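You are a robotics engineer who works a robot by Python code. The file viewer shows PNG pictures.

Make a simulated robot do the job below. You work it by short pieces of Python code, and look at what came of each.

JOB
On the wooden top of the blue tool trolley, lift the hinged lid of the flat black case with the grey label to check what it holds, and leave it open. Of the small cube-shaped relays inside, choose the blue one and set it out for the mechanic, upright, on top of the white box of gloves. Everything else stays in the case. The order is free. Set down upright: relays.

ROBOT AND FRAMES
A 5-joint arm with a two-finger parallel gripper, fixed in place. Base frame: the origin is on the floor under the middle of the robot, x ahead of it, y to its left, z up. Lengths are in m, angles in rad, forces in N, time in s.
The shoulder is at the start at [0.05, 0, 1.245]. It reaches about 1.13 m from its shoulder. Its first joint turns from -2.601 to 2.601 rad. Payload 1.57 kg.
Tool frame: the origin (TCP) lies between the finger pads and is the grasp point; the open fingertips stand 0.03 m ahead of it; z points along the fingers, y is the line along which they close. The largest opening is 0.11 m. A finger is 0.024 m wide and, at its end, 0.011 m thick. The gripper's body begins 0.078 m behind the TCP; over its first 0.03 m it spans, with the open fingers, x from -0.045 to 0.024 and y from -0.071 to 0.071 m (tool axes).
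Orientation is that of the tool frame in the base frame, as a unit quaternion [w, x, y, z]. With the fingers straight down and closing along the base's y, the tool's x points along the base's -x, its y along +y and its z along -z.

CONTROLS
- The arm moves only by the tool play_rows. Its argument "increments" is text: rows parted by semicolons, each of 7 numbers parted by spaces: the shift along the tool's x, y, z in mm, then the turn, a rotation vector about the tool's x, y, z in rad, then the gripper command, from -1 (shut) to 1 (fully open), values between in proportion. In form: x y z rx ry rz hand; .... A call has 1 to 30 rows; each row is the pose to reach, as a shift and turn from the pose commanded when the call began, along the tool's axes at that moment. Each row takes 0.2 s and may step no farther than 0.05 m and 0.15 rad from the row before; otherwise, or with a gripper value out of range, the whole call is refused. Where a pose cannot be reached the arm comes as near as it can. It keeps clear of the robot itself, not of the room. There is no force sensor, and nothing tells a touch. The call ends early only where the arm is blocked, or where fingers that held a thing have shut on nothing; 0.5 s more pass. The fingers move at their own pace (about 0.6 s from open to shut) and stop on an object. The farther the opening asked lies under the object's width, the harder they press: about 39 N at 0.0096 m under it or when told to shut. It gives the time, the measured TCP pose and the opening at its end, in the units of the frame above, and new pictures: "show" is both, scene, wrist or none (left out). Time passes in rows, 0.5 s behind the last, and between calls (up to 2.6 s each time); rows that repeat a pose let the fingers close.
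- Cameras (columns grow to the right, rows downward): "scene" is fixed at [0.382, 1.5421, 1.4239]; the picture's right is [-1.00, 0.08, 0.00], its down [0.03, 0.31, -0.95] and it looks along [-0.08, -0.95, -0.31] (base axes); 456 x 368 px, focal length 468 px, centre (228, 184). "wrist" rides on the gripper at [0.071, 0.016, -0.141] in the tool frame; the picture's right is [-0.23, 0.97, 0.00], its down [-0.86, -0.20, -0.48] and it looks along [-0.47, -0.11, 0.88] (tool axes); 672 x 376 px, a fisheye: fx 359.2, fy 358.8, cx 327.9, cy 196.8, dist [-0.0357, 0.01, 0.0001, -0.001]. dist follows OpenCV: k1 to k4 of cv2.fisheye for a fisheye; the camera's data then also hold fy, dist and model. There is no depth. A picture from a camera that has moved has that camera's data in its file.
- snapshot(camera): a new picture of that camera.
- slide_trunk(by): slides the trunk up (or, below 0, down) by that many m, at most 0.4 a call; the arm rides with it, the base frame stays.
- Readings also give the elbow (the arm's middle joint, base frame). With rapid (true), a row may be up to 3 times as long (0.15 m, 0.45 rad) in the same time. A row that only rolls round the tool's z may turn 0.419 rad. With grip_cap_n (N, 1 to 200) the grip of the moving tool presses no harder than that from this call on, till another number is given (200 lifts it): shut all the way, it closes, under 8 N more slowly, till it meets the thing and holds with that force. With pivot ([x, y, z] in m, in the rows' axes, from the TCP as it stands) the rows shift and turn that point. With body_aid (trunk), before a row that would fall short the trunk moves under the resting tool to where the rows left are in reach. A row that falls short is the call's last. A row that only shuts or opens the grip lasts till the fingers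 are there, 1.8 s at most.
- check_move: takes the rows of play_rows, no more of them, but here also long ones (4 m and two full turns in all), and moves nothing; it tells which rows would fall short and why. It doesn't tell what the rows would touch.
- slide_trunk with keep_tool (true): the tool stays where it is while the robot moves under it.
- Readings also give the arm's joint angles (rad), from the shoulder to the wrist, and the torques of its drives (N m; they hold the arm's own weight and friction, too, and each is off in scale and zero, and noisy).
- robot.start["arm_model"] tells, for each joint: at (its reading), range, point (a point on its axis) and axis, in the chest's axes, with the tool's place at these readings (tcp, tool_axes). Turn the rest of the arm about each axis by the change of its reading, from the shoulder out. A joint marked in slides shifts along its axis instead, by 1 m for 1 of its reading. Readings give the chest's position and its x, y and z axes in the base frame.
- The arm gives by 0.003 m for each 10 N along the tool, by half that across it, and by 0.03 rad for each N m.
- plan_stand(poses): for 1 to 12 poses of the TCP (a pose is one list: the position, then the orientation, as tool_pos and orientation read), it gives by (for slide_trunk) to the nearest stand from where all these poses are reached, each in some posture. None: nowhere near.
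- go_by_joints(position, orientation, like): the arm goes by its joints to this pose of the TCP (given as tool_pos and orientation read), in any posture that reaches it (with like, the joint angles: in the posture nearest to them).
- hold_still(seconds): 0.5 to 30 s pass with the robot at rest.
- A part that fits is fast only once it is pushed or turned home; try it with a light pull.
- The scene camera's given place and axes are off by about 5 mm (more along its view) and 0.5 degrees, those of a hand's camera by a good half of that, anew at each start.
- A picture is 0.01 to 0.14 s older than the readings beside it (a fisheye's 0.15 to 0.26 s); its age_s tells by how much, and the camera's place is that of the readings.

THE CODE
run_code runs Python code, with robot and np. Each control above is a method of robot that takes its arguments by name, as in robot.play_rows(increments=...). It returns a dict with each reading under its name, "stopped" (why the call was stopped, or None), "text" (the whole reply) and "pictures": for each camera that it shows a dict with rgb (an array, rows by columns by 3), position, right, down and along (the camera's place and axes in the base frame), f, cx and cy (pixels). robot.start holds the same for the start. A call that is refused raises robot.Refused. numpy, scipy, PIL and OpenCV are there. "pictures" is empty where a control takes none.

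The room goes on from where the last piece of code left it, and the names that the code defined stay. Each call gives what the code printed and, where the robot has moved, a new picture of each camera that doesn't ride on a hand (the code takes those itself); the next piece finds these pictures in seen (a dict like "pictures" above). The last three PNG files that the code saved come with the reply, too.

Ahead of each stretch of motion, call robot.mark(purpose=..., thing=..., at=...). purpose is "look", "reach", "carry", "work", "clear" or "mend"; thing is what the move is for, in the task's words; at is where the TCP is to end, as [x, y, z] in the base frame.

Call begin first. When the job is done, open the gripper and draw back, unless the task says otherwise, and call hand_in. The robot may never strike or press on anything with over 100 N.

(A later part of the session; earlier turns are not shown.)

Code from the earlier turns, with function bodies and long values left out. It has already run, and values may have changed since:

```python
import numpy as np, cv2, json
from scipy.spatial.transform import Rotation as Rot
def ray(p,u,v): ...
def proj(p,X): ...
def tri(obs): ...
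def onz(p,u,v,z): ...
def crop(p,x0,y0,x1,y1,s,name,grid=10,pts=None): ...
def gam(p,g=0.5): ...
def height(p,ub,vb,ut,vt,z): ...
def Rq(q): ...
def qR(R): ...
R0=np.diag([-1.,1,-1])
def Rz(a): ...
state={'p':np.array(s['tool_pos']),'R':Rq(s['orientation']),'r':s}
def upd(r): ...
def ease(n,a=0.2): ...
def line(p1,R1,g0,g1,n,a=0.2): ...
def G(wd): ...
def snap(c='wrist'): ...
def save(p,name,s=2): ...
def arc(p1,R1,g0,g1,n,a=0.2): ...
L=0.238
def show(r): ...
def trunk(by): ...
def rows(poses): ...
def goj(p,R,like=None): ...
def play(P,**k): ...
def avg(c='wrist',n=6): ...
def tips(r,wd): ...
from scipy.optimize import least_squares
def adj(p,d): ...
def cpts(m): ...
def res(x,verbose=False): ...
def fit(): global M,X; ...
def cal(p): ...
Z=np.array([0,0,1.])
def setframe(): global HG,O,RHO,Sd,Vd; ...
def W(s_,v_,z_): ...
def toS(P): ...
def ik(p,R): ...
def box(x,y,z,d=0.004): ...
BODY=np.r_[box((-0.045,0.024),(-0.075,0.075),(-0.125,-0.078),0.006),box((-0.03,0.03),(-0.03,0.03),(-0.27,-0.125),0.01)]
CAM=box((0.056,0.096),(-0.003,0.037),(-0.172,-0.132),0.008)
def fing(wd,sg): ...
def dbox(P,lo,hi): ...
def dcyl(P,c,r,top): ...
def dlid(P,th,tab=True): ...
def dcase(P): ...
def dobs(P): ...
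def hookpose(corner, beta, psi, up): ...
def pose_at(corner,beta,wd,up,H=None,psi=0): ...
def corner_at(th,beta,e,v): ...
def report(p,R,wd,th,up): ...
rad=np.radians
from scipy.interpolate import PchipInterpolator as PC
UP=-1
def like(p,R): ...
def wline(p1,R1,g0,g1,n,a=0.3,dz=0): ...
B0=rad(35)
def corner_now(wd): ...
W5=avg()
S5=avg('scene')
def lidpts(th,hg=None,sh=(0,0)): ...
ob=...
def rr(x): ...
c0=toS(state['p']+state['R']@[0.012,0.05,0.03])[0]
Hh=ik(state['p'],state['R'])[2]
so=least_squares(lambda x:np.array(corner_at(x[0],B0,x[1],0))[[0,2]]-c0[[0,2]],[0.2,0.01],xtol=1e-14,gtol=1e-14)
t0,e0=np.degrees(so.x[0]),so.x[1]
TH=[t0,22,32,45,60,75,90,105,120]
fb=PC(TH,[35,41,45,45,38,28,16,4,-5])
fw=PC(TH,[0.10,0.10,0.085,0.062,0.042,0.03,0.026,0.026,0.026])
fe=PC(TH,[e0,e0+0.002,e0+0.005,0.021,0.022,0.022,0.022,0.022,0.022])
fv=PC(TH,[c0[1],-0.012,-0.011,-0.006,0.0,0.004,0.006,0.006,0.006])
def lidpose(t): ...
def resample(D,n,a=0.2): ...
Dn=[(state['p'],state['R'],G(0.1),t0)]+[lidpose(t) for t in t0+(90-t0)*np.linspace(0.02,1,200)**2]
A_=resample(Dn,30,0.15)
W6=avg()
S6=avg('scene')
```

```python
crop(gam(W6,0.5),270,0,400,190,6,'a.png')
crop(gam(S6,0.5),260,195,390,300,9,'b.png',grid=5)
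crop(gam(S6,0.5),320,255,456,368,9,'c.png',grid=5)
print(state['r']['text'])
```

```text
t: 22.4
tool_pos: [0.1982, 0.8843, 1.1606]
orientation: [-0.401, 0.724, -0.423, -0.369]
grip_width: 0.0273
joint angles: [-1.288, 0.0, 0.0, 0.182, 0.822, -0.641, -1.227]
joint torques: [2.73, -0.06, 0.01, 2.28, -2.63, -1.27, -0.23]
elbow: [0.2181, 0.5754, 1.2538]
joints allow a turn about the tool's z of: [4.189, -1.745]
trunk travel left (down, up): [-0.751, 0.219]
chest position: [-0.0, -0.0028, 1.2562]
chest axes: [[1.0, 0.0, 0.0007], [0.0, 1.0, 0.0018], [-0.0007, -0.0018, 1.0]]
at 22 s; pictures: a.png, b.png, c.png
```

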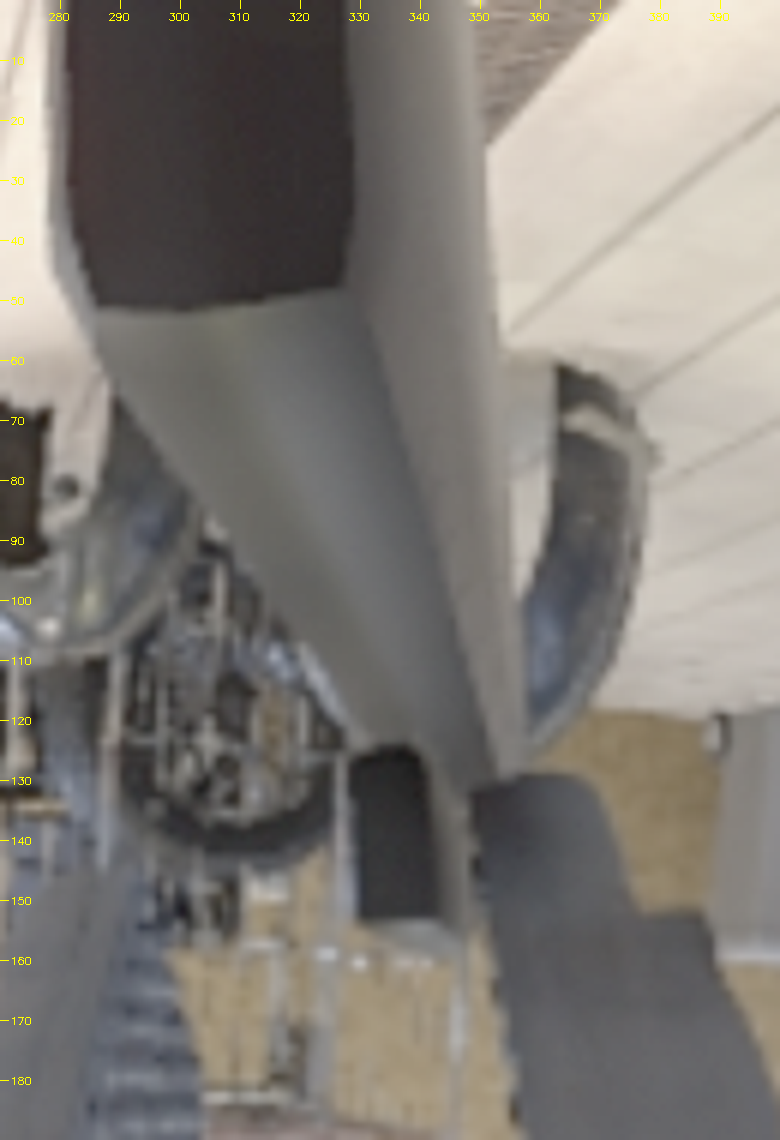

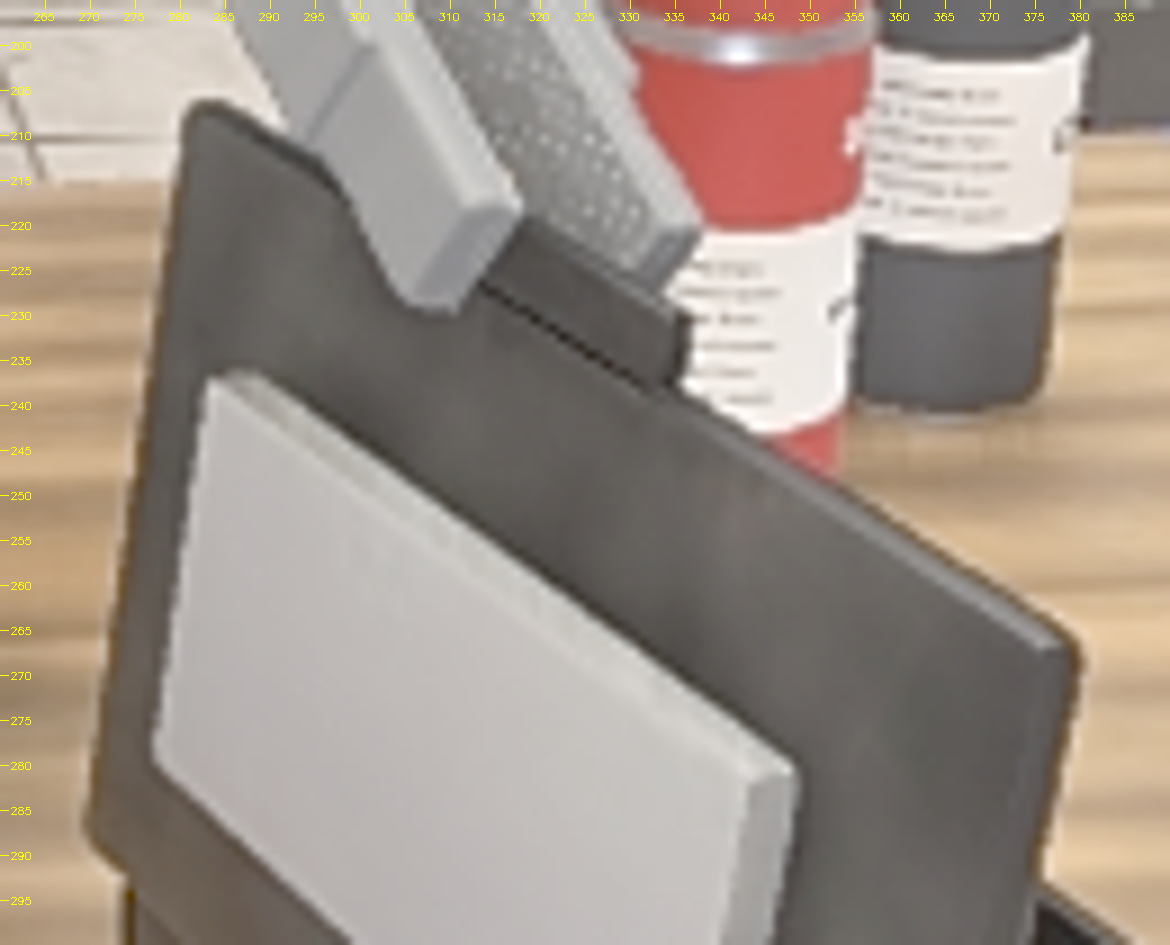

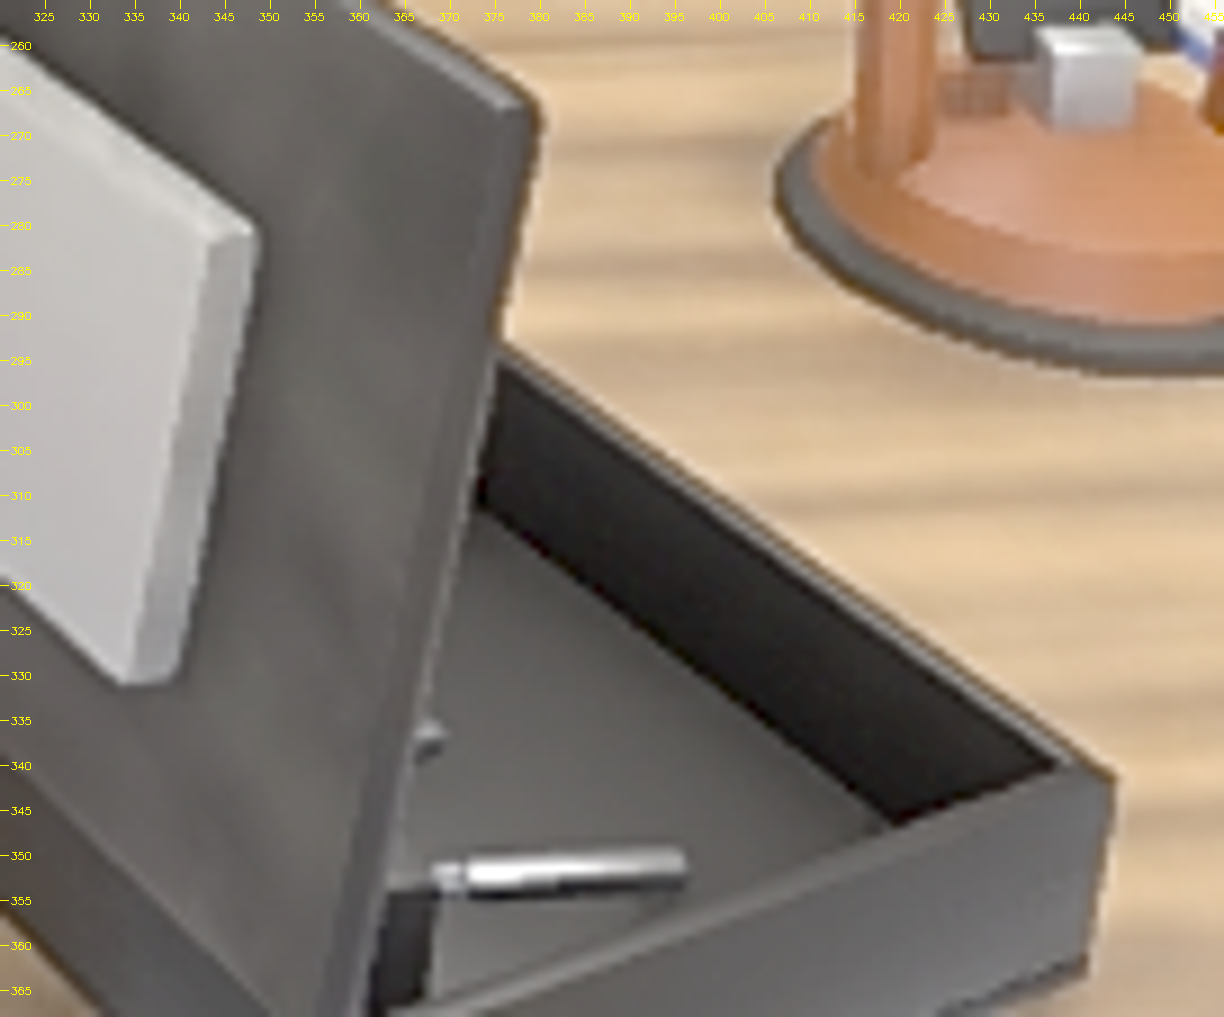

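```python
ob=[(S6,dict(lidFN=(280.7,206.5),lidHN=(269.3,288.5),lidFF=(376,268),labFN=(283,236.8),labFF=(343.3,282),labHN=(276.7,279.5),labHF=(333.7,331.5),toF=(333.7,230.3),botHN=(273.3,308),botFF=(440.8,363))),
(W6,dict(lidFN=(284,52),toN=(328.5,154),tiN=(327,124)))]
def rr(x):
    D=lidpts(x[0],hg=x[3:5],sh=x[1:3]);return np.concatenate([(proj(cal(p),D[k])[0]-uv)*(0.15 if 'model' in p else 1) for p,o in ob for k,uv in o.items()])
so=least_squares(rr,[1.5,0,0,*HG]);print(np.degrees(so.x[0]),so.x[1:],so.fun.round(1))
D=lidpts(so.x[0],hg=so.x[3:5],sh=so.x[1:3])
for k in('toN','tiN','lidFN'):print(k,toS(D[k]))
fit6=so.x.copy()
```

```text
83.59171966506656 [0.0099 0.0019 0.1582 0.9736] [-0.6 -0.2 -0.2  0.2  0.  -0.9 -0.2  0.6 -0.2 -0.2  0.2  0.4  0.4  0.2
  1.3  0.3  0.4  0.1 -0.6 -0.5 -0.9  0.4  0.4 -0.2  0.3 -0.8]
toN [[ 0.1588 -0.0279  1.1464]]
tiN [[ 0.1604 -0.0279  1.1319]]
lidFN [[ 0.1604 -0.1164  1.1319]]
at 22 s; pictures: none, as the robot has not moved
```

```python
M['cx'],M['cy']=(np.array([M['cx'],M['cy'],0])+fit6[1]*Sd+fit6[2]*Vd)[:2];setframe();HG[:]=[0.158,0.974]
c0=toS(state['p']+state['R']@[0.012,0.013,0.03])[0]
a0=np.degrees(np.arctan2(c0[2]-HG[1],HG[0]-c0[0]));r0=np.hypot(c0[2]-HG[1],HG[0]-c0[0]);print(c0,a0,r0)
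def sm(x): x=np.clip(x,0,1);return x*x*(3-2*x)
def cage(a,r,b,wd,v):
    p,R,ps=pose_at((HG[0]-r*np.cos(rad(a)),v,HG[1]+r*np.sin(rad(a))),rad(b),wd,UP,H=Hh);return p,R,G(wd)
n=14;P=[]
for i,u in enumerate(ease(n,0.35)):
    k=(i+1)/n;a=a0+(99.5-a0)*u;wd=0.026+(0.07-0.026)*sm((k-0.2)/0.65)
    b=16+(-22-16)*sm(k/0.95);r=r0+(0.163-r0)*sm(k/0.22)
    P.append(cage(a,r,b,wd,c0[1]));p,R,g=P[-1]
    o=toS(p+R@[0.012,-wd/2,0.03])[0]
    print('%.1f r %.4f outer a %.1f r %.4f'%(a,r,np.degrees(np.arctan2(o[2]-HG[1],HG[0]-o[0])),np.hypot(o[2]-HG[1],HG[0]-o[0])),report(p,R,wd,rad(a),UP)[:85])
print(robot.check_move(increments=rows(P))['text'])
```

```text
[0.1473 0.0041 1.1274] 85.9949783235936 0.15375006405535985
86.1 r 0.1560 outer a 95.1 r 0.1632  73.807   0.705   1.255   0.813  -0.651  -1.222 | body-lid 0.034 cans 0.145 suct 0.24
86.6 r 0.1604 outer a 95.4 r 0.1670  73.290   0.706   1.255   0.861  -0.663  -1.237 | body-lid 0.036 cans 0.148 suct 0.24
87.4 r 0.1630 outer a 96.1 r 0.1688  72.677   0.710   1.255   0.901  -0.684  -1.231 | body-lid 0.037 cans 0.152 suct 0.24
88.4 r 0.1630 outer a 98.0 r 0.1684  71.964   0.716   1.255   0.926  -0.714  -1.202 | body-lid 0.037 cans 0.159 suct 0.25
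89.8 r 0.1630 outer a 100.9 r 0.1682  71.093   0.725   1.255   0.952  -0.751  -1.165 | body-lid 0.037 cans 0.167 suct 0.26
91.3 r 0.1630 outer a 104.5 r 0.1682  70.160   0.735   1.255   0.973  -0.792  -1.121 | body-lid 0.037 cans 0.178 suct 0.27
92.7 r 0.1630 outer a 108.5 r 0.1679  69.236   0.747   1.255   0.990  -0.837  -1.070 | body-lid 0.038 cans 0.190 suct 0.28
94.2 r 0.1630 outer a 112.5 r 0.1673  68.358   0.759   1.255   1.000  -0.884  -1.017 | body-lid 0.039 cans 0.202 suct 0.29
95.7 r 0.1630 outer a 116.5 r 0.1666  67.561   0.772   1.255   1.006  -0.931  -0.964 | body-lid 0.041 cans 0.211 suct 0.30
97.1 r 0.1630 outer a 119.9 r 0.1657  66.889   0.785   1.255   1.009  -0.976  -0.916 | body-lid 0.043 cans 0.220 suct 0.31
98.1 r 0.1630 outer a 122.4 r 0.1646  66.389   0.795   1.255   1.010  -1.014  -0.877 | body-lid 0.045 cans 0.226 suct 0.32
98.9 r 0.1630 outer a 123.7 r 0.1634  66.078   0.802   1.255   1.011  -1.042  -0.849 | body-lid 0.047 cans 0.230 suct 0.33
99.3 r 0.1630 outer a 124.2 r 0.1628  65.931   0.806   1.255   1.011  -1.055  -0.836 | body-lid 0.047 cans 0.232 suct 0.33
99.5 r 0.1630 outer a 124.3 r 0.1629  65.906   0.806   1.255   1.011  -1.056  -0.835 | body-lid 0.048 cans 0.232 suct 0.33
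every row is in reach
at 22 s; pictures: scene
```

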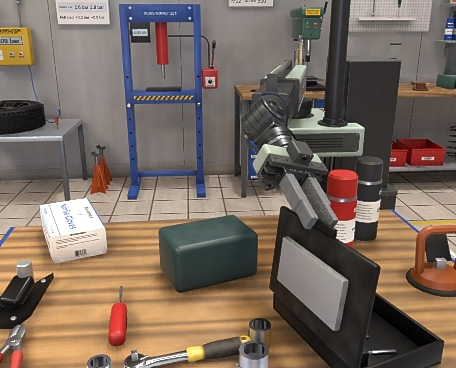

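```python
n=15;P=[]
for i,u in enumerate(ease(n,0.35)):
    k=(i+1)/n;a=a0+(99.5-a0)*u;wd=0.026+(0.07-0.026)*sm((k-0.25)/0.65)
    bs=90-a-np.degrees(np.arcsin(wd/2/0.163))-1
    b=16+(bs-16)*sm(k/0.45);r=r0+(0.163-r0)*sm(k/0.22)
    P.append(cage(a,r,b,wd,c0[1]));p,R,g=P[-1]
    o=toS(p+R@[0.012,-wd/2,0.03])[0]
    print('%.1f r %.4f outer a %.1f r %.4f'%(a,r,np.degrees(np.arctan2(o[2]-HG[1],HG[0]-o[0])),np.hypot(o[2]-HG[1],HG[0]-o[0])),report(p,R,wd,rad(a),UP)[:65])
robot.mark(purpose='work',thing='hinged lid of the flat black case',at=[float(v) for v in P[-1][0]])
play(P)
print(corner_now(state['r']['grip_width']))
W7=avg();S7=avg('scene');save(gam(W7,0.6),'w7.png')
crop(gam(S7,0.6),180,100,456,368,4,'b.png')
```

```text
86.1 r 0.1558 outer a 95.1 r 0.1628  73.751   0.705   1.255   0.815  -0.655  -1.217 | body-lid 0.034 
86.5 r 0.1598 outer a 95.4 r 0.1658  73.103   0.708   1.255   0.869  -0.676  -1.220 | body-lid 0.036 
87.2 r 0.1628 outer a 96.1 r 0.1672  72.324   0.713   1.255   0.917  -0.707  -1.199 | body-lid 0.037 
88.1 r 0.1630 outer a 97.2 r 0.1658  71.535   0.721   1.255   0.947  -0.748  -1.151 | body-lid 0.037 
89.3 r 0.1630 outer a 99.1 r 0.1642  70.643   0.730   1.255   0.973  -0.795  -1.094 | body-lid 0.037 
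90.7 r 0.1630 outer a 101.9 r 0.1629  69.738   0.741   1.255   0.994  -0.842  -1.038 | body-lid 0.038 
92.1 r 0.1630 outer a 105.3 r 0.1624  69.014   0.751   1.255   1.004  -0.878  -1.000 | body-lid 0.039 
93.4 r 0.1630 outer a 108.9 r 0.1622  68.359   0.761   1.255   1.010  -0.909  -0.968 | body-lid 0.040 
94.8 r 0.1630 outer a 112.7 r 0.1621  67.711   0.771   1.255   1.013  -0.944  -0.935 | body-lid 0.041 
96.2 r 0.1630 outer a 116.4 r 0.1620  67.097   0.782   1.255   1.015  -0.980  -0.900 | body-lid 0.043 
97.4 r 0.1630 outer a 119.7 r 0.1619  66.583   0.792   1.255   1.014  -1.013  -0.870 | body-lid 0.045 
98.3 r 0.1630 outer a 122.2 r 0.1619  66.200   0.800   1.255   1.013  -1.040  -0.846 | body-lid 0.046 
99.0 r 0.1630 outer a 123.7 r 0.1618  65.958   0.806   1.255   1.012  -1.058  -0.831 | body-lid 0.048 
99.4 r 0.1630 outer a 124.3 r 0.1618  65.857   0.808   1.255   1.012  -1.066  -0.825 | body-lid 0.048 
99.5 r 0.1630 outer a 124.4 r 0.1618  65.828   0.809   1.255   1.012  -1.068  -0.823 | body-lid 0.048 
t 25.9 stopped None pos [0.2673, 0.9141, 1.145] q [-0.14, 0.64, -0.567, -0.499] w 0.0704 H 1.2553
  j [-1.148, 0.0, 0.0, 0.288, 1.012, -1.065, -0.826] tq [-0.48, -0.07, 0.01, -0.1, 1.01, 0.34, 0.01]
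  cmd [0.2668 0.9147 1.1446] [-0.139  0.64  -0.568 -0.498]
[[0.185  0.0033 1.1352]
 [0.193  0.0154 1.1543]]
at 26 s; pictures: scene, w7.png, b.png
```

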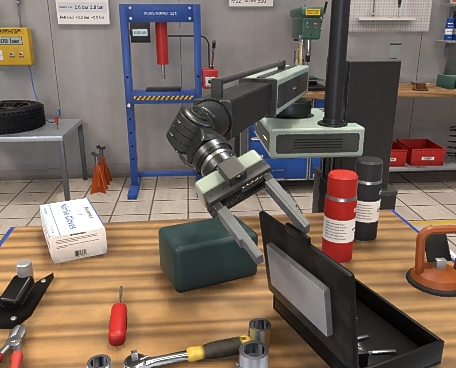

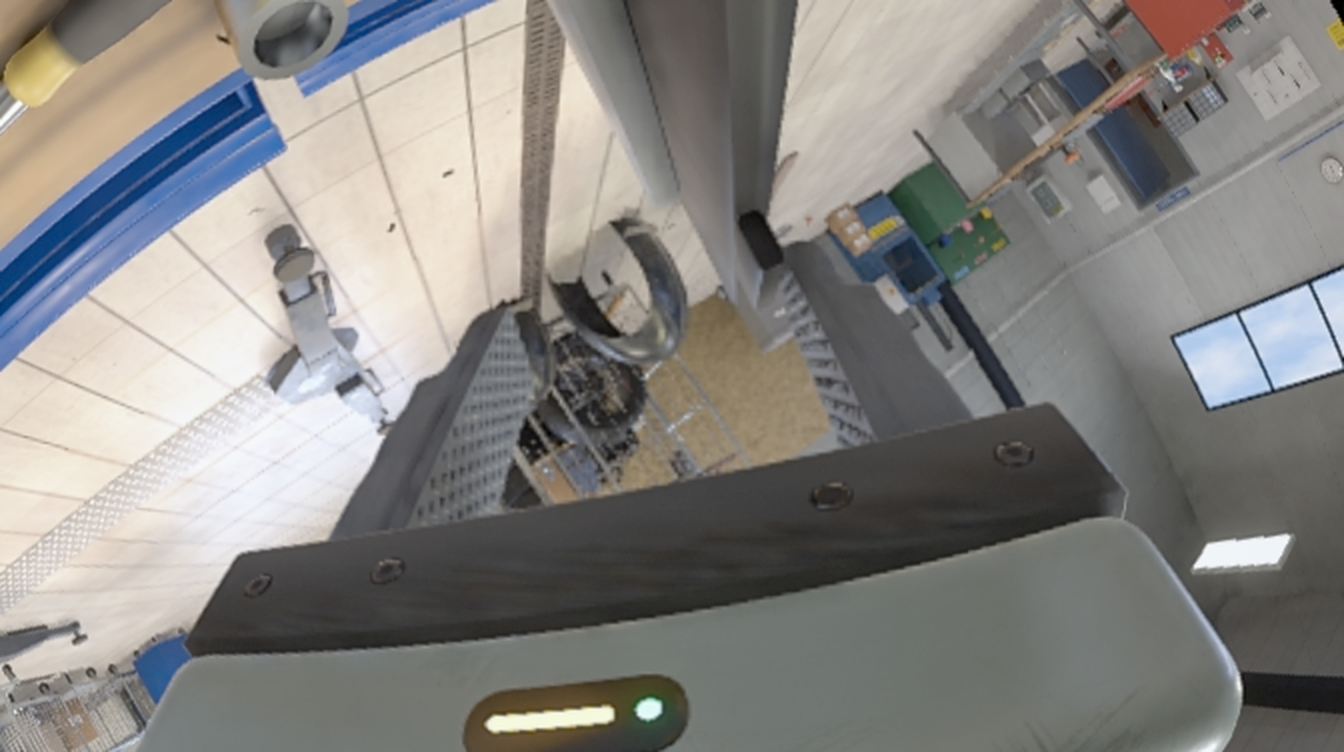

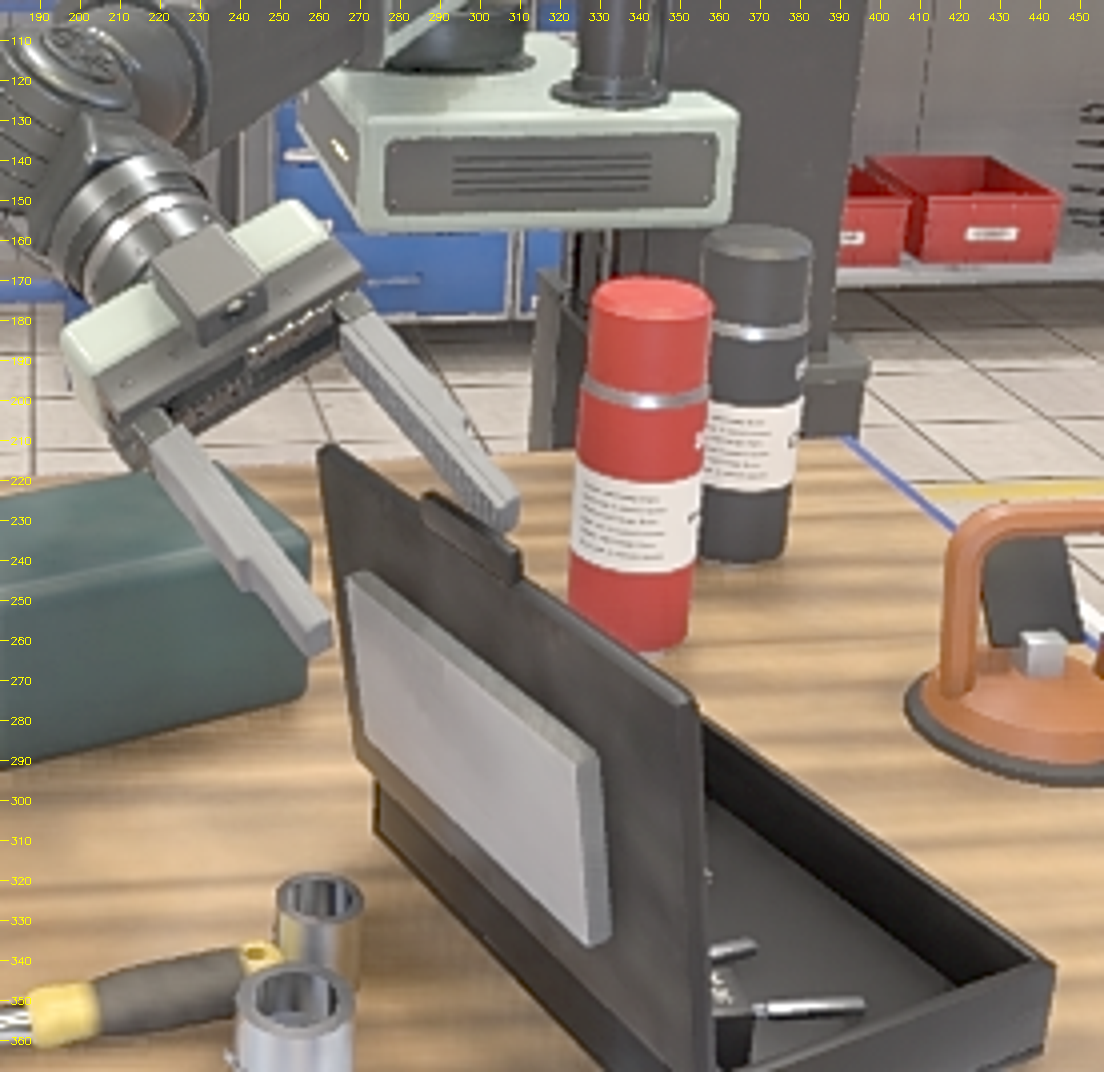

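```python
S7b=avg('scene');W7b=avg()
print(np.abs(S7b['rgb'].astype(int)-S7['rgb']).max(),np.abs(W7b['rgb'].astype(int)-W7['rgb']).max())
def lidfit(p,o):
    so=least_squares(lambda x:np.concatenate([proj(cal(p),lidpts(x[0],sh=x[1:3])[k])[0]-uv for k,uv in o.items()]),[1.7,0,0]);print(np.degrees(so.x[0]),so.x[1:],so.fun.round(1));return so.x
x=lidfit(S7,dict(lidFN=(259.3,212),lidFF=(349.5,276.5),labFN=(266.3,244),labFF=(323.8,290.8),labHF=(326.3,336.8),botHN=(273.3,308),botFF=(440.8,363)))
crop(gam(S7b,0.5),250,200,456,368,6,'b.png',pts=proj(cal(S7),np.array(list(lidpts(x[0],sh=x[1:]).values()))))
crop(gam(W7b,0.5),340,70,440,200,7,'a.png')
```

```text
2 9
98.52085054401888 [ 0.001  -0.0001] [-0.6 -0.2  0.2 -0.4 -0.1  0.3  0.2  0.2  1.2  0.5 -0.1  0.2 -1.1 -0.4]
at 26 s; pictures: b.png, a.png
```

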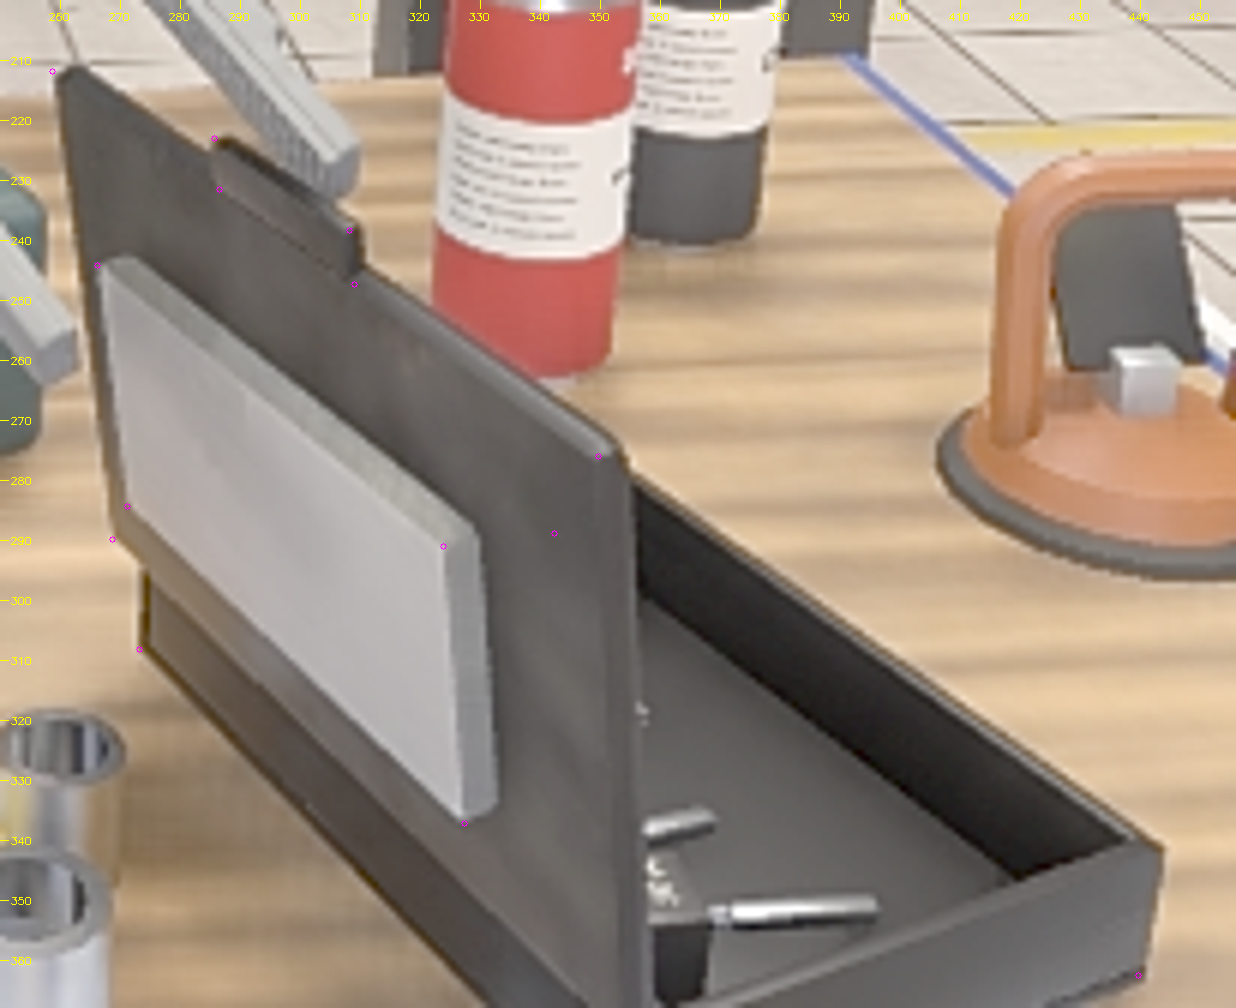

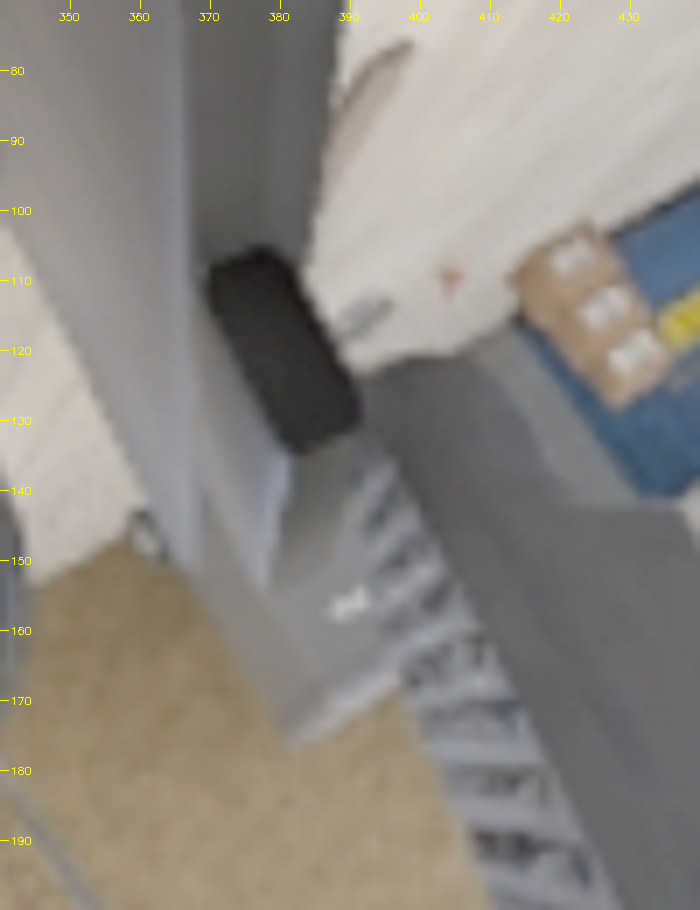

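```python
P=[]
for u in ease(5,0.5):
    a=99.5+6*u;b=90-a-np.degrees(np.arcsin(0.07/2/0.163))-1
    P.append(cage(a,0.163,b,0.07,c0[1]))
robot.mark(purpose='work',thing='hinged lid of the flat black case',at=[float(v) for v in P[-1][0]])
play(P)
W8=avg();S8=avg('scene')
crop(gam(S8,0.5),230,200,456,368,6,'b.png',pts=proj(cal(S8),np.array(list(lidpts(rad(104.5),sh=x[1:]).values()))))
save(gam(W8,0.6),'w8.png')
```

```text
t 27.3 stopped None pos [0.2812, 0.9226, 1.1389] q [-0.08, 0.635, -0.586, -0.497] w 0.0706 H 1.2553
  j [-1.127, 0.0, 0.0, 0.321, 1.007, -1.173, -0.744] tq [2.81, -0.06, 0.02, 1.89, 0.8, 0.48, 0.01]
  cmd [0.2832 0.9227 1.1376] [-0.078  0.635 -0.586 -0.497]
at 27 s; pictures: scene, b.png, w8.png
```

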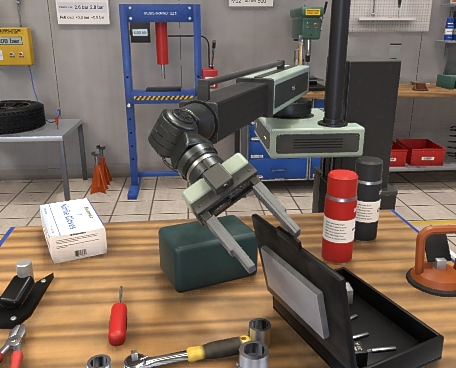

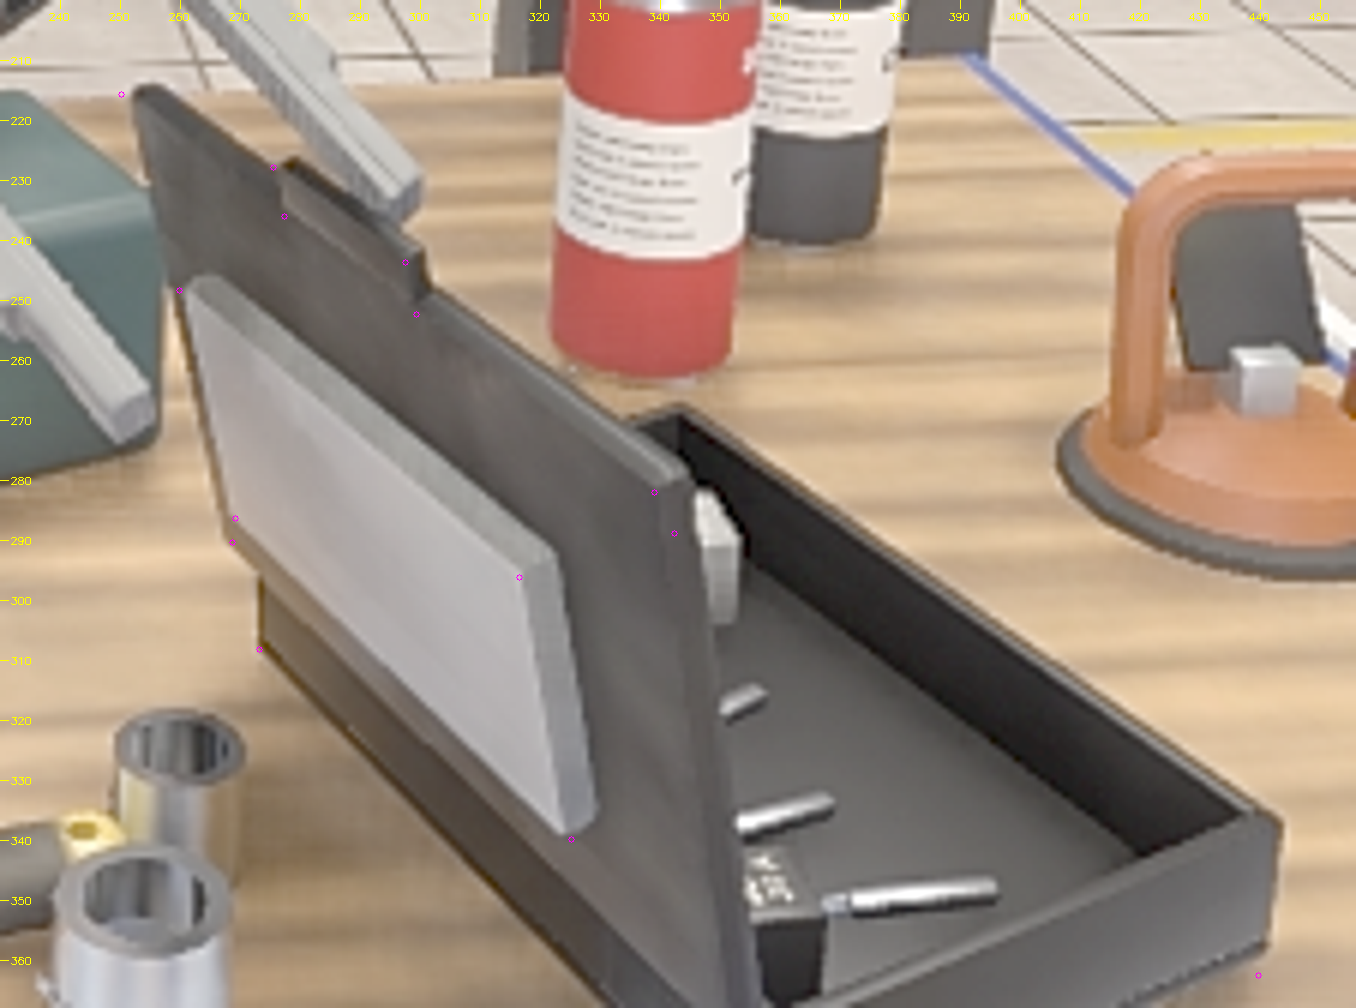

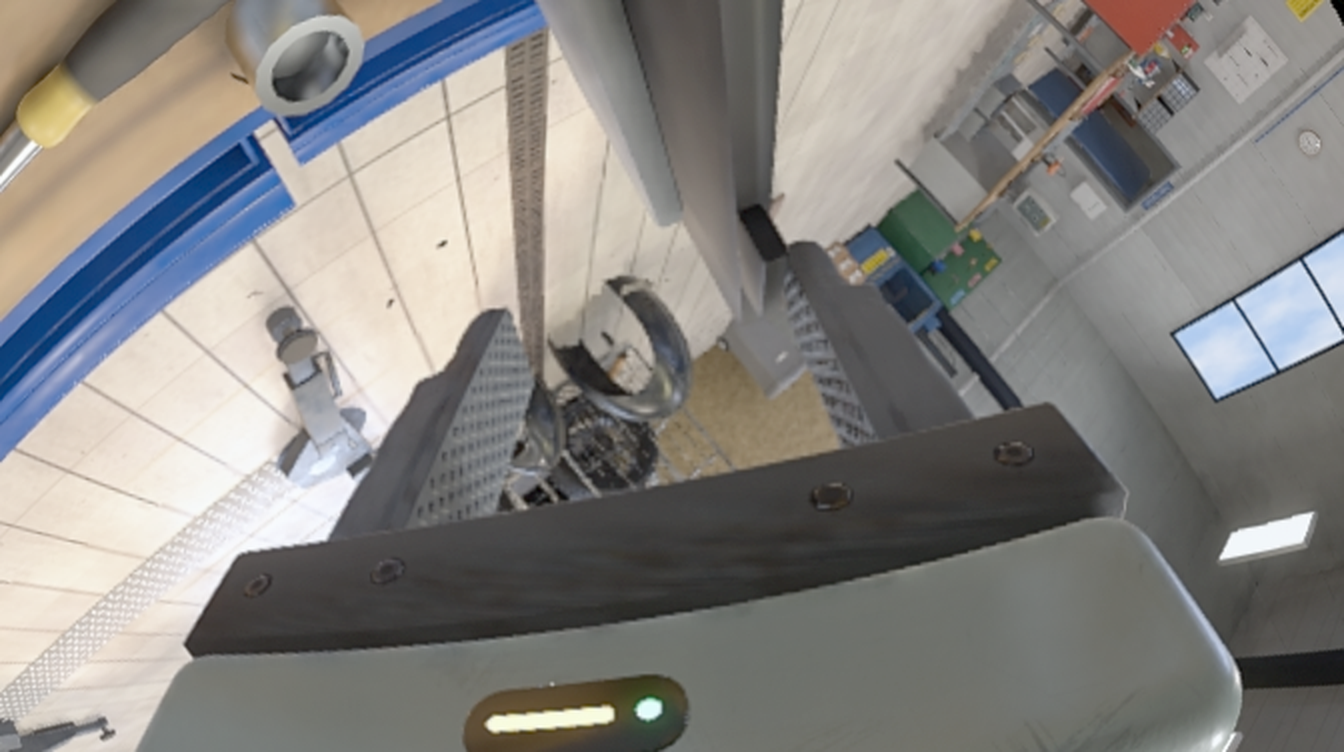

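```python
P=[]
for u in ease(8,0.3):
    a=105.5-8*u;b=90-a-np.degrees(np.arcsin(0.07/2/0.163))-1
    P.append(cage(a,0.163,b,0.07,c0[1]))
robot.mark(purpose='mend',thing='flat black case, tilted at the stop of its lid',at=[float(v) for v in P[-1][0]])
play(P)
robot.mark(purpose='clear',thing='hinged lid of the flat black case',at=[float(v) for v in P[-1][0]+0.08*Z])
trunk(0.08)
W9=avg();S9=avg('scene')
crop(gam(S9,0.5),230,200,456,368,6,'b.png',pts=proj(cal(S8),np.array(list(lidpts(rad(100),sh=x[1:]).values()))))
save(gam(W9,0.6),'w9.png')
```

```text
t 29.2 stopped None pos [0.2613, 0.9119, 1.1471] q [-0.156, 0.642, -0.562, -0.497] w 0.0701 H 1.2553
  j [-1.155, 0.0, 0.0, 0.279, 1.012, -1.038, -0.846] tq [-0.63, -0.07, 0.0, 0.49, 1.1, 0.36, 0.0]
  cmd [0.2612 0.9122 1.1466] [-0.157  0.643 -0.562 -0.497]
t 30.7 stopped None pos [0.2613, 0.912, 1.2269] q [-0.154, 0.643, -0.562, -0.497] w 0.0701 H 1.3367
  j [-1.157, 0.0, 0.0, 0.279, 1.011, -1.04, -0.845] tq [-0.18, -0.08, 0.02, -0.22, 1.12, 0.32, -0.03]
  cmd [0.2612 0.9122 1.2266] [-0.157  0.643 -0.562 -0.497]
at 31 s; pictures: scene, b.png, w9.png
```

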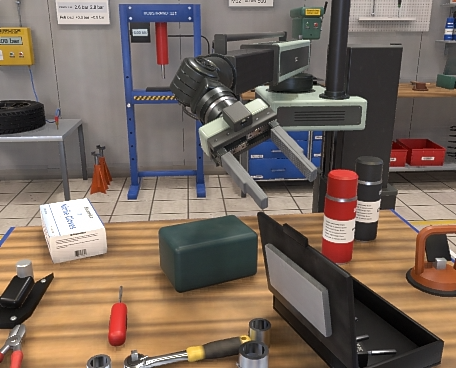

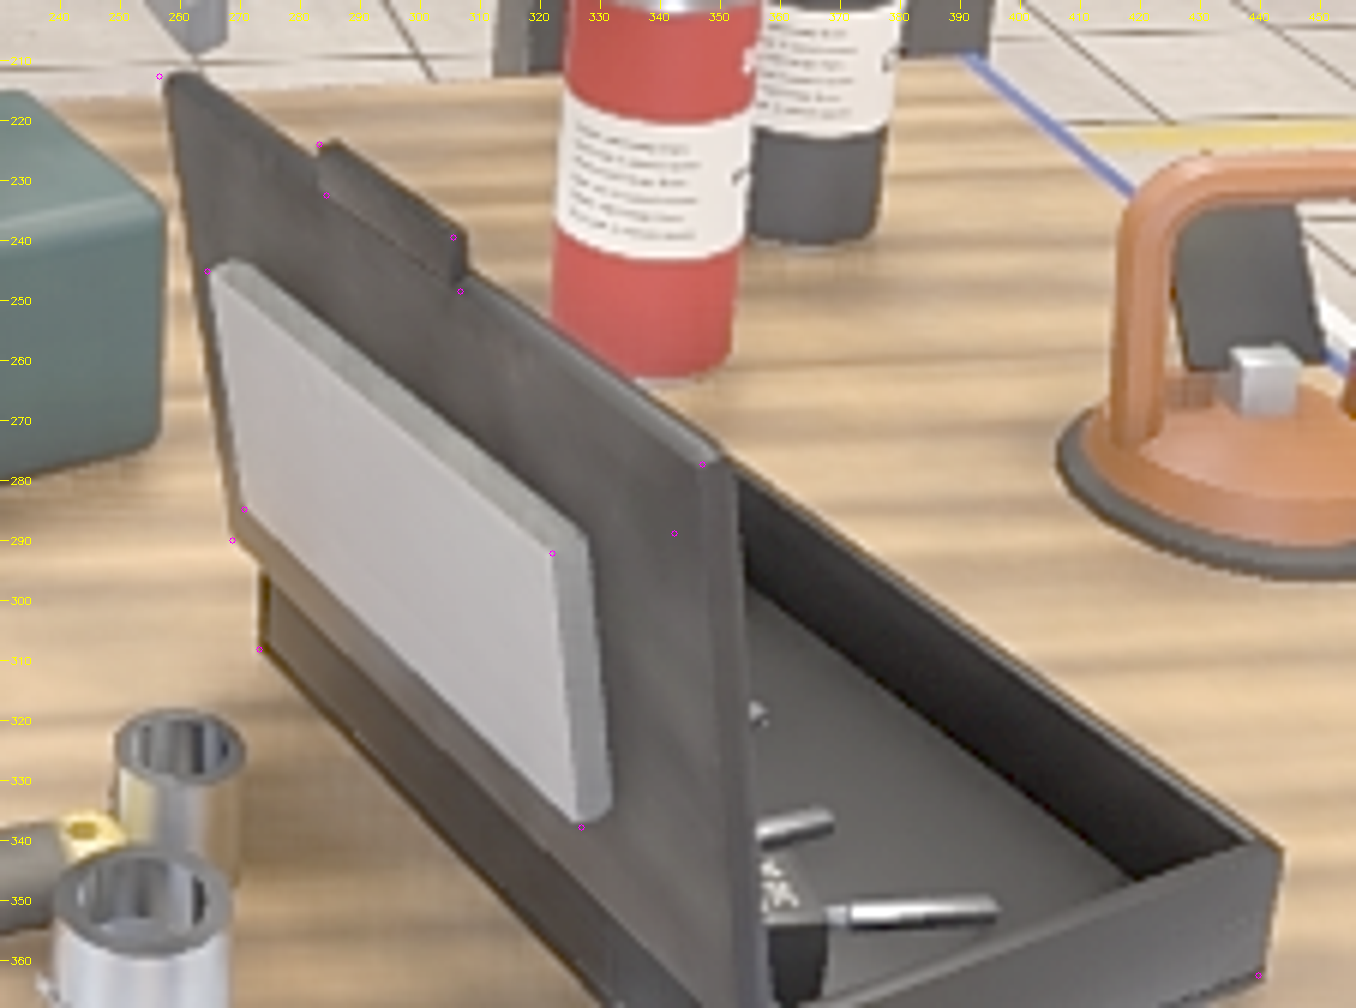

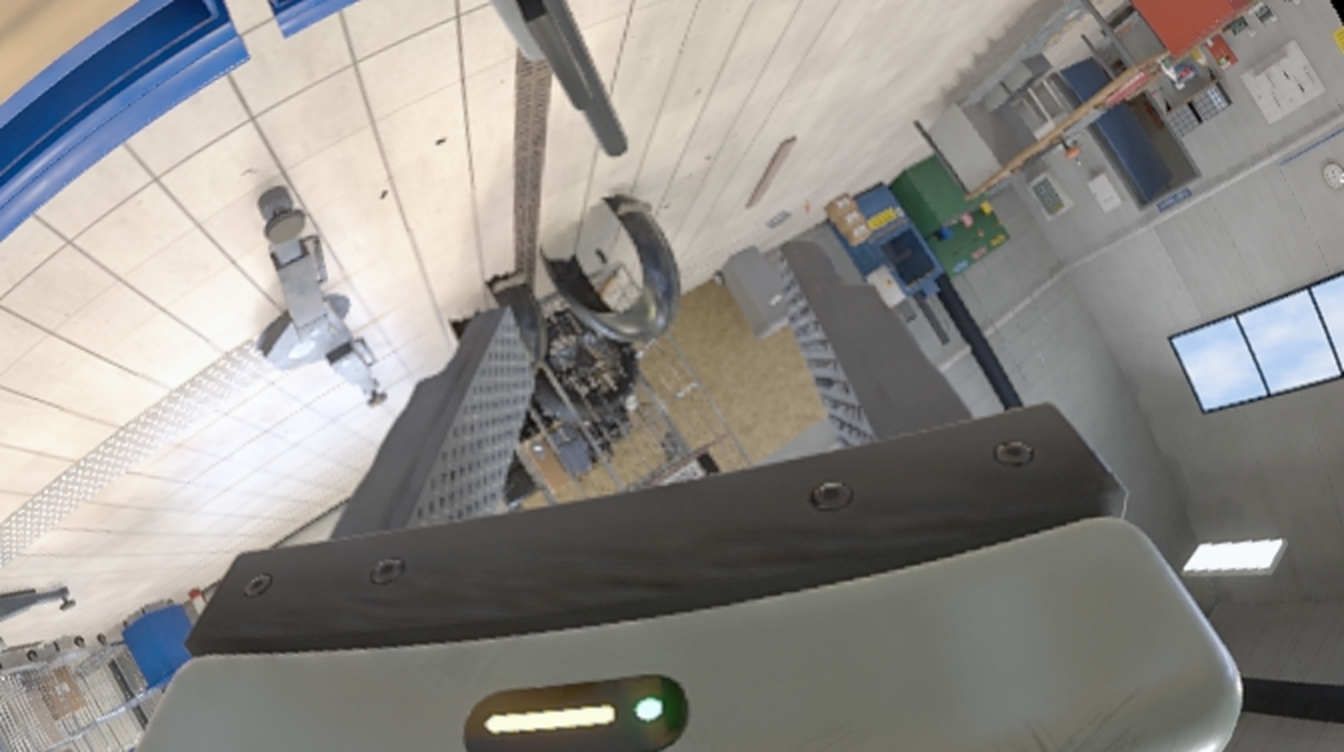

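```python
def fk(q):
    a,r,H,rol,pit,j7=q;a=rad(a)
    R=Rz(a)@Rot.from_rotvec([rol,0,0]).as_matrix()@Rot.from_rotvec([0,-(pit+np.pi/2),0]).as_matrix()@R0@Rz(j7)
    return np.array([0.05+r*np.cos(a),r*np.sin(a),H])+L*R[:,2],R
TL=rad(99.5)
def dlid(P,th=TL):
    Q=toS(P);ds=Q[:,0]-HG[0];dz=Q[:,2]-HG[1]
    A=np.c_[-ds*np.cos(th)+dz*np.sin(th),Q[:,1],ds*np.sin(th)+dz*np.cos(th)]
    return min(dbox(A,(0,-M['b'],0),(HG[0],M['b'],0.01)),dbox(A,(0.04,-0.079,0),(0.118,0.079,0.023)),dbox(A,(HG[0],-0.03,0),(0.174,0.03,0.01)))
def clear(p,R,wd):
    A=np.r_[BODY,CAM,fing(wd,1),fing(wd,-1)]@R.T+p;return 'lid %.3f cans %.3f suct %.3f'%(dlid(A),*dobs(A))
q0=ik(state['p'],state['R']);print(q0)
pv=W(0.075,0,q0[2]-L);Rv=Rz(M['yaw'])@R0;q1=ik(pv,Rv);print(pv,q1)
n=24;P=[]
for i in range(n):
    k=(i+1)/n;u=ease(n,0.25)[i]
    f=np.array([sm(k/0.7),sm((k-0.3)/0.7),0,sm((k-0.1)/0.9),sm((k-0.3)/0.7),u])
    p,R=fk(q0+(q1-q0)*f);P.append((p,R,G(0.07)))
    print(toS(p)[0],clear(p,R,0.07),'step %.3f %.3f'%((np.linalg.norm(p-P[-2][0]),Rot.from_matrix(R.T@P[-2][1]).magnitude()) if i else (0,0)))
for dz in (-0.003,-0.002,-0.001,0,0.001,0.002,0.003):
    print(dz,robot.check_move(increments=rows([(p+Z*dz*min(1,(i+1)/15),R,g) for i,(p,R,g) in enumerate(P)]))['text'][:150])
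```

```text
[66.2807  0.7988  1.3352  1.0117 -1.036  -0.8496]
[0.1185 0.8774 1.0972] [85.5341  0.8801  1.3352  0.     -1.5708  1.1431]
[ 0.2182 -0.0145  1.2266] lid 0.065 cans 0.242 suct 0.356 step 0.000 0.000
[ 0.2106 -0.0096  1.2266] lid 0.059 cans 0.236 suct 0.350 step 0.009 0.025
[ 0.1987 -0.0022  1.2262] lid 0.050 cans 0.228 suct 0.342 step 0.014 0.040
[0.184  0.0063 1.2239] lid 0.039 cans 0.219 suct 0.332 step 0.017 0.052
[0.167  0.0154 1.2197] lid 0.029 cans 0.208 suct 0.319 step 0.020 0.064
[0.1485 0.0247 1.2139] lid 0.025 cans 0.199 suct 0.305 step 0.021 0.077
[0.1292 0.0336 1.2069] lid 0.030 cans 0.192 suct 0.291 step 0.022 0.082
[0.1094 0.0418 1.1987] lid 0.039 cans 0.186 suct 0.275 step 0.023 0.081
[0.0894 0.0491 1.1891] lid 0.050 cans 0.178 suct 0.259 step 0.023 0.083
[0.07   0.0548 1.1783] lid 0.055 cans 0.172 suct 0.242 step 0.023 0.087
[0.0524 0.0588 1.1669] lid 0.056 cans 0.170 suct 0.225 step 0.021 0.091
[0.0375 0.0608 1.1553] lid 0.061 cans 0.170 suct 0.209 step 0.019 0.096
[0.0263 0.0606 1.144 ] lid 0.068 cans 0.172 suct 0.195 step 0.016 0.101
[0.0194 0.0584 1.1334] lid 0.075 cans 0.177 suct 0.185 step 0.013 0.106
[0.0174 0.054  1.1238] lid 0.080 cans 0.182 suct 0.178 step 0.011 0.112
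[0.0207 0.0477 1.1158] lid 0.081 cans 0.188 suct 0.175 step 0.011 0.117
[0.0296 0.0394 1.1093] lid 0.078 cans 0.183 suct 0.178 step 0.014 0.122
[0.0399 0.0306 1.1044] lid 0.076 cans 0.180 suct 0.182 step 0.014 0.124
[0.0495 0.0223 1.101 ] lid 0.076 cans 0.177 suct 0.187 step 0.013 0.116
[0.058  0.0149 1.0989] lid 0.076 cans 0.176 suct 0.191 step 0.011 0.099
[0.0651 0.0088 1.0978] lid 0.076 cans 0.175 suct 0.196 step 0.009 0.079
[0.0705 0.004  1.0973] lid 0.074 cans 0.175 suct 0.199 step 0.007 0.059
[0.0738 0.001  1.0972] lid 0.073 cans 0.175 suct 0.201 step 0.005 0.036
[0.075  0.     1.0972] lid 0.073 cans 0.175 suct 0.202 step 0.002 0.012
-0.003 would fall short: row 20, 22, 23 (row 20: the arm is stretched; short by 0.007 m and 0.052 rad; no clear posture reaches the last pose from here; with
-0.002 every row is in reach
-0.001 every row is in reach
0 every row is in reach
0.001 every row is in reach
0.002 would fall short: row 16, 17, 18, 19, 21 (row 16: the arm can't take that pose from this posture; short by 0.009 m and 0.122 rad; no clear posture rea
0.003 would fall short: row 14, 15, 16, 17, 18, 19, 20, 21, 22, 23, 24 (row 14: the arm can't take that pose from this posture; short by 0.011 m and 0.105 r
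at 31 s; pictures: scene
```

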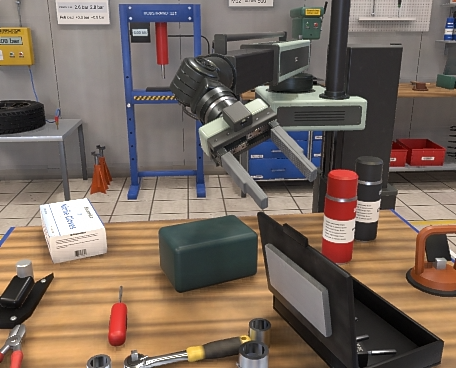

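```python
pv=W(0.07,0,q0[2]-L);n=22;P=[];p0=state['p'].copy();md=1
for i in range(n):
    k=(i+1)/n;u=ease(n,0.25)[i]
    f=np.array([u,0,0,sm((k-0.12)/0.88),sm((k-0.2)/0.8),u])
    _,R=fk(q0+(q1-q0)*f);p=p0+(pv-p0)*sm(k/0.7);p[2]=q0[2]+L*R[2,2]-0.0005*k;P.append((p,R,G(0.07)))
    c=clear(p,R,0.07);md=min(md,float(c.split()[1]))
    print(toS(p)[0],ik(p,R)[:2],c,'step %.3f %.3f'%((np.linalg.norm(p-P[-2][0]),Rot.from_matrix(R.T@P[-2][1]).magnitude()) if i else (0,0)))
if md>0.019:
    robot.mark(purpose='reach',thing='blue relay in the case',at=[float(v) for v in W(0.09,0,0.98)])
    play(P)
    W10=avg();S10=avg('scene');save(gam(W10,0.7),'w10.png')
```

```text
[ 0.2191 -0.016   1.2266] [66.3691  0.798 ] lid 0.065 cans 0.242 suct 0.356 step 0.000 0.000
[ 0.214  -0.0155  1.2265] [66.6166  0.7958] lid 0.061 cans 0.237 suct 0.353 step 0.005 0.031
[ 0.206  -0.0146  1.2263] [67.0059  0.7926] lid 0.054 cans 0.230 suct 0.347 step 0.008 0.051
[ 0.1957 -0.0135  1.224 ] [67.6017  0.7886] lid 0.044 cans 0.220 suct 0.339 step 0.011 0.065
[ 0.1835 -0.0122  1.2193] [68.3885  0.7847] lid 0.031 cans 0.210 suct 0.329 step 0.013 0.081
[ 0.1701 -0.0108  1.2119] [69.2953  0.7825] lid 0.017 cans 0.201 suct 0.317 step 0.015 0.098
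[ 0.1557 -0.0092  1.2023] [70.3436  0.7816] lid 0.011 cans 0.193 suct 0.302 step 0.017 0.099
[ 0.1411 -0.0076  1.1911] [71.5279  0.7823] lid 0.012 cans 0.186 suct 0.286 step 0.019 0.102
[ 0.1265 -0.0061  1.1786] [72.8374  0.7845] lid 0.015 cans 0.178 suct 0.269 step 0.019 0.105
[ 0.1127 -0.0046  1.1656] [74.2518  0.7884] lid 0.026 cans 0.170 suct 0.252 step 0.019 0.109
[ 0.0999 -0.0032  1.1526] [75.7382  0.794 ] lid 0.038 cans 0.165 suct 0.237 step 0.018 0.113
[ 0.0888 -0.002   1.1402] [77.2505  0.8011] lid 0.038 cans 0.163 suct 0.223 step 0.017 0.117
[ 0.0799 -0.0011  1.129 ] [78.7305  0.8097] lid 0.035 cans 0.164 suct 0.213 step 0.014 0.119
[ 0.0735 -0.0004  1.1194] [80.1111  0.8196] lid 0.037 cans 0.169 suct 0.205 step 0.012 0.121
[ 0.0703 -0.      1.1115] [81.3201  0.8304] lid 0.043 cans 0.176 suct 0.202 step 0.008 0.122
[0.07   0.     1.1056] [82.3294  0.8417] lid 0.049 cans 0.177 suct 0.203 step 0.006 0.121
[0.07   0.     1.1014] [83.2646  0.852 ] lid 0.056 cans 0.174 suct 0.203 step 0.004 0.119
[0.07   0.     1.0989] [84.1087  0.8608] lid 0.064 cans 0.172 suct 0.201 step 0.003 0.101
[0.07   0.     1.0975] [84.8203  0.868 ] lid 0.071 cans 0.172 suct 0.199 step 0.001 0.082
[0.07   0.     1.0969] [85.364   0.8734] lid 0.074 cans 0.172 suct 0.198 step 0.001 0.061
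[0.07   0.     1.0967] [85.7099  0.8769] lid 0.077 cans 0.172 suct 0.197 step 0.000 0.038
[0.07   0.     1.0967] [85.8309  0.8781] lid 0.077 cans 0.172 suct 0.197 step 0.000 0.013
at 31 s; pictures: none, as the robot has not moved
```

```python
n=22;P=[];md=1
for i in range(n):
    k=(i+1)/n;u=ease(n,0.25)[i]
    f=np.array([u,0,0,sm((k-0.18)/0.82),sm((k-0.25)/0.75),u])
    _,R=fk(q0+(q1-q0)*f);p=p0+(pv-p0)*sm(k/0.58);p[2]=q0[2]+L*R[2,2]-0.0005*k;P.append((p,R,G(0.07)))
    c=clear(p,R,0.07);md=min(md,float(c.split()[1]))
print(md)
if md>0.019:
    robot.mark(purpose='reach',thing='blue relay in the case',at=[float(v) for v in W(0.09,0,0.98)])
    play(P)
    W10=avg();S10=avg('scene');save(gam(W10,0.7),'w10.png')
```

```text
0.027
t 35.5 stopped None pos [0.1129, 0.8748, 1.098] q [0.0, -0.174, 0.985, -0.002] w 0.0701 H 1.3363
  j [-1.497, 0.0, 0.0, 0.358, -0.002, -1.573, 1.148] tq [-0.43, -0.08, 0.01, 0.37, -0.08, 0.01, 0.02]
  cmd [0.1138 0.8757 1.0967] [-0.    -0.174  0.985  0.   ]
at 36 s; pictures: scene, w10.png
```

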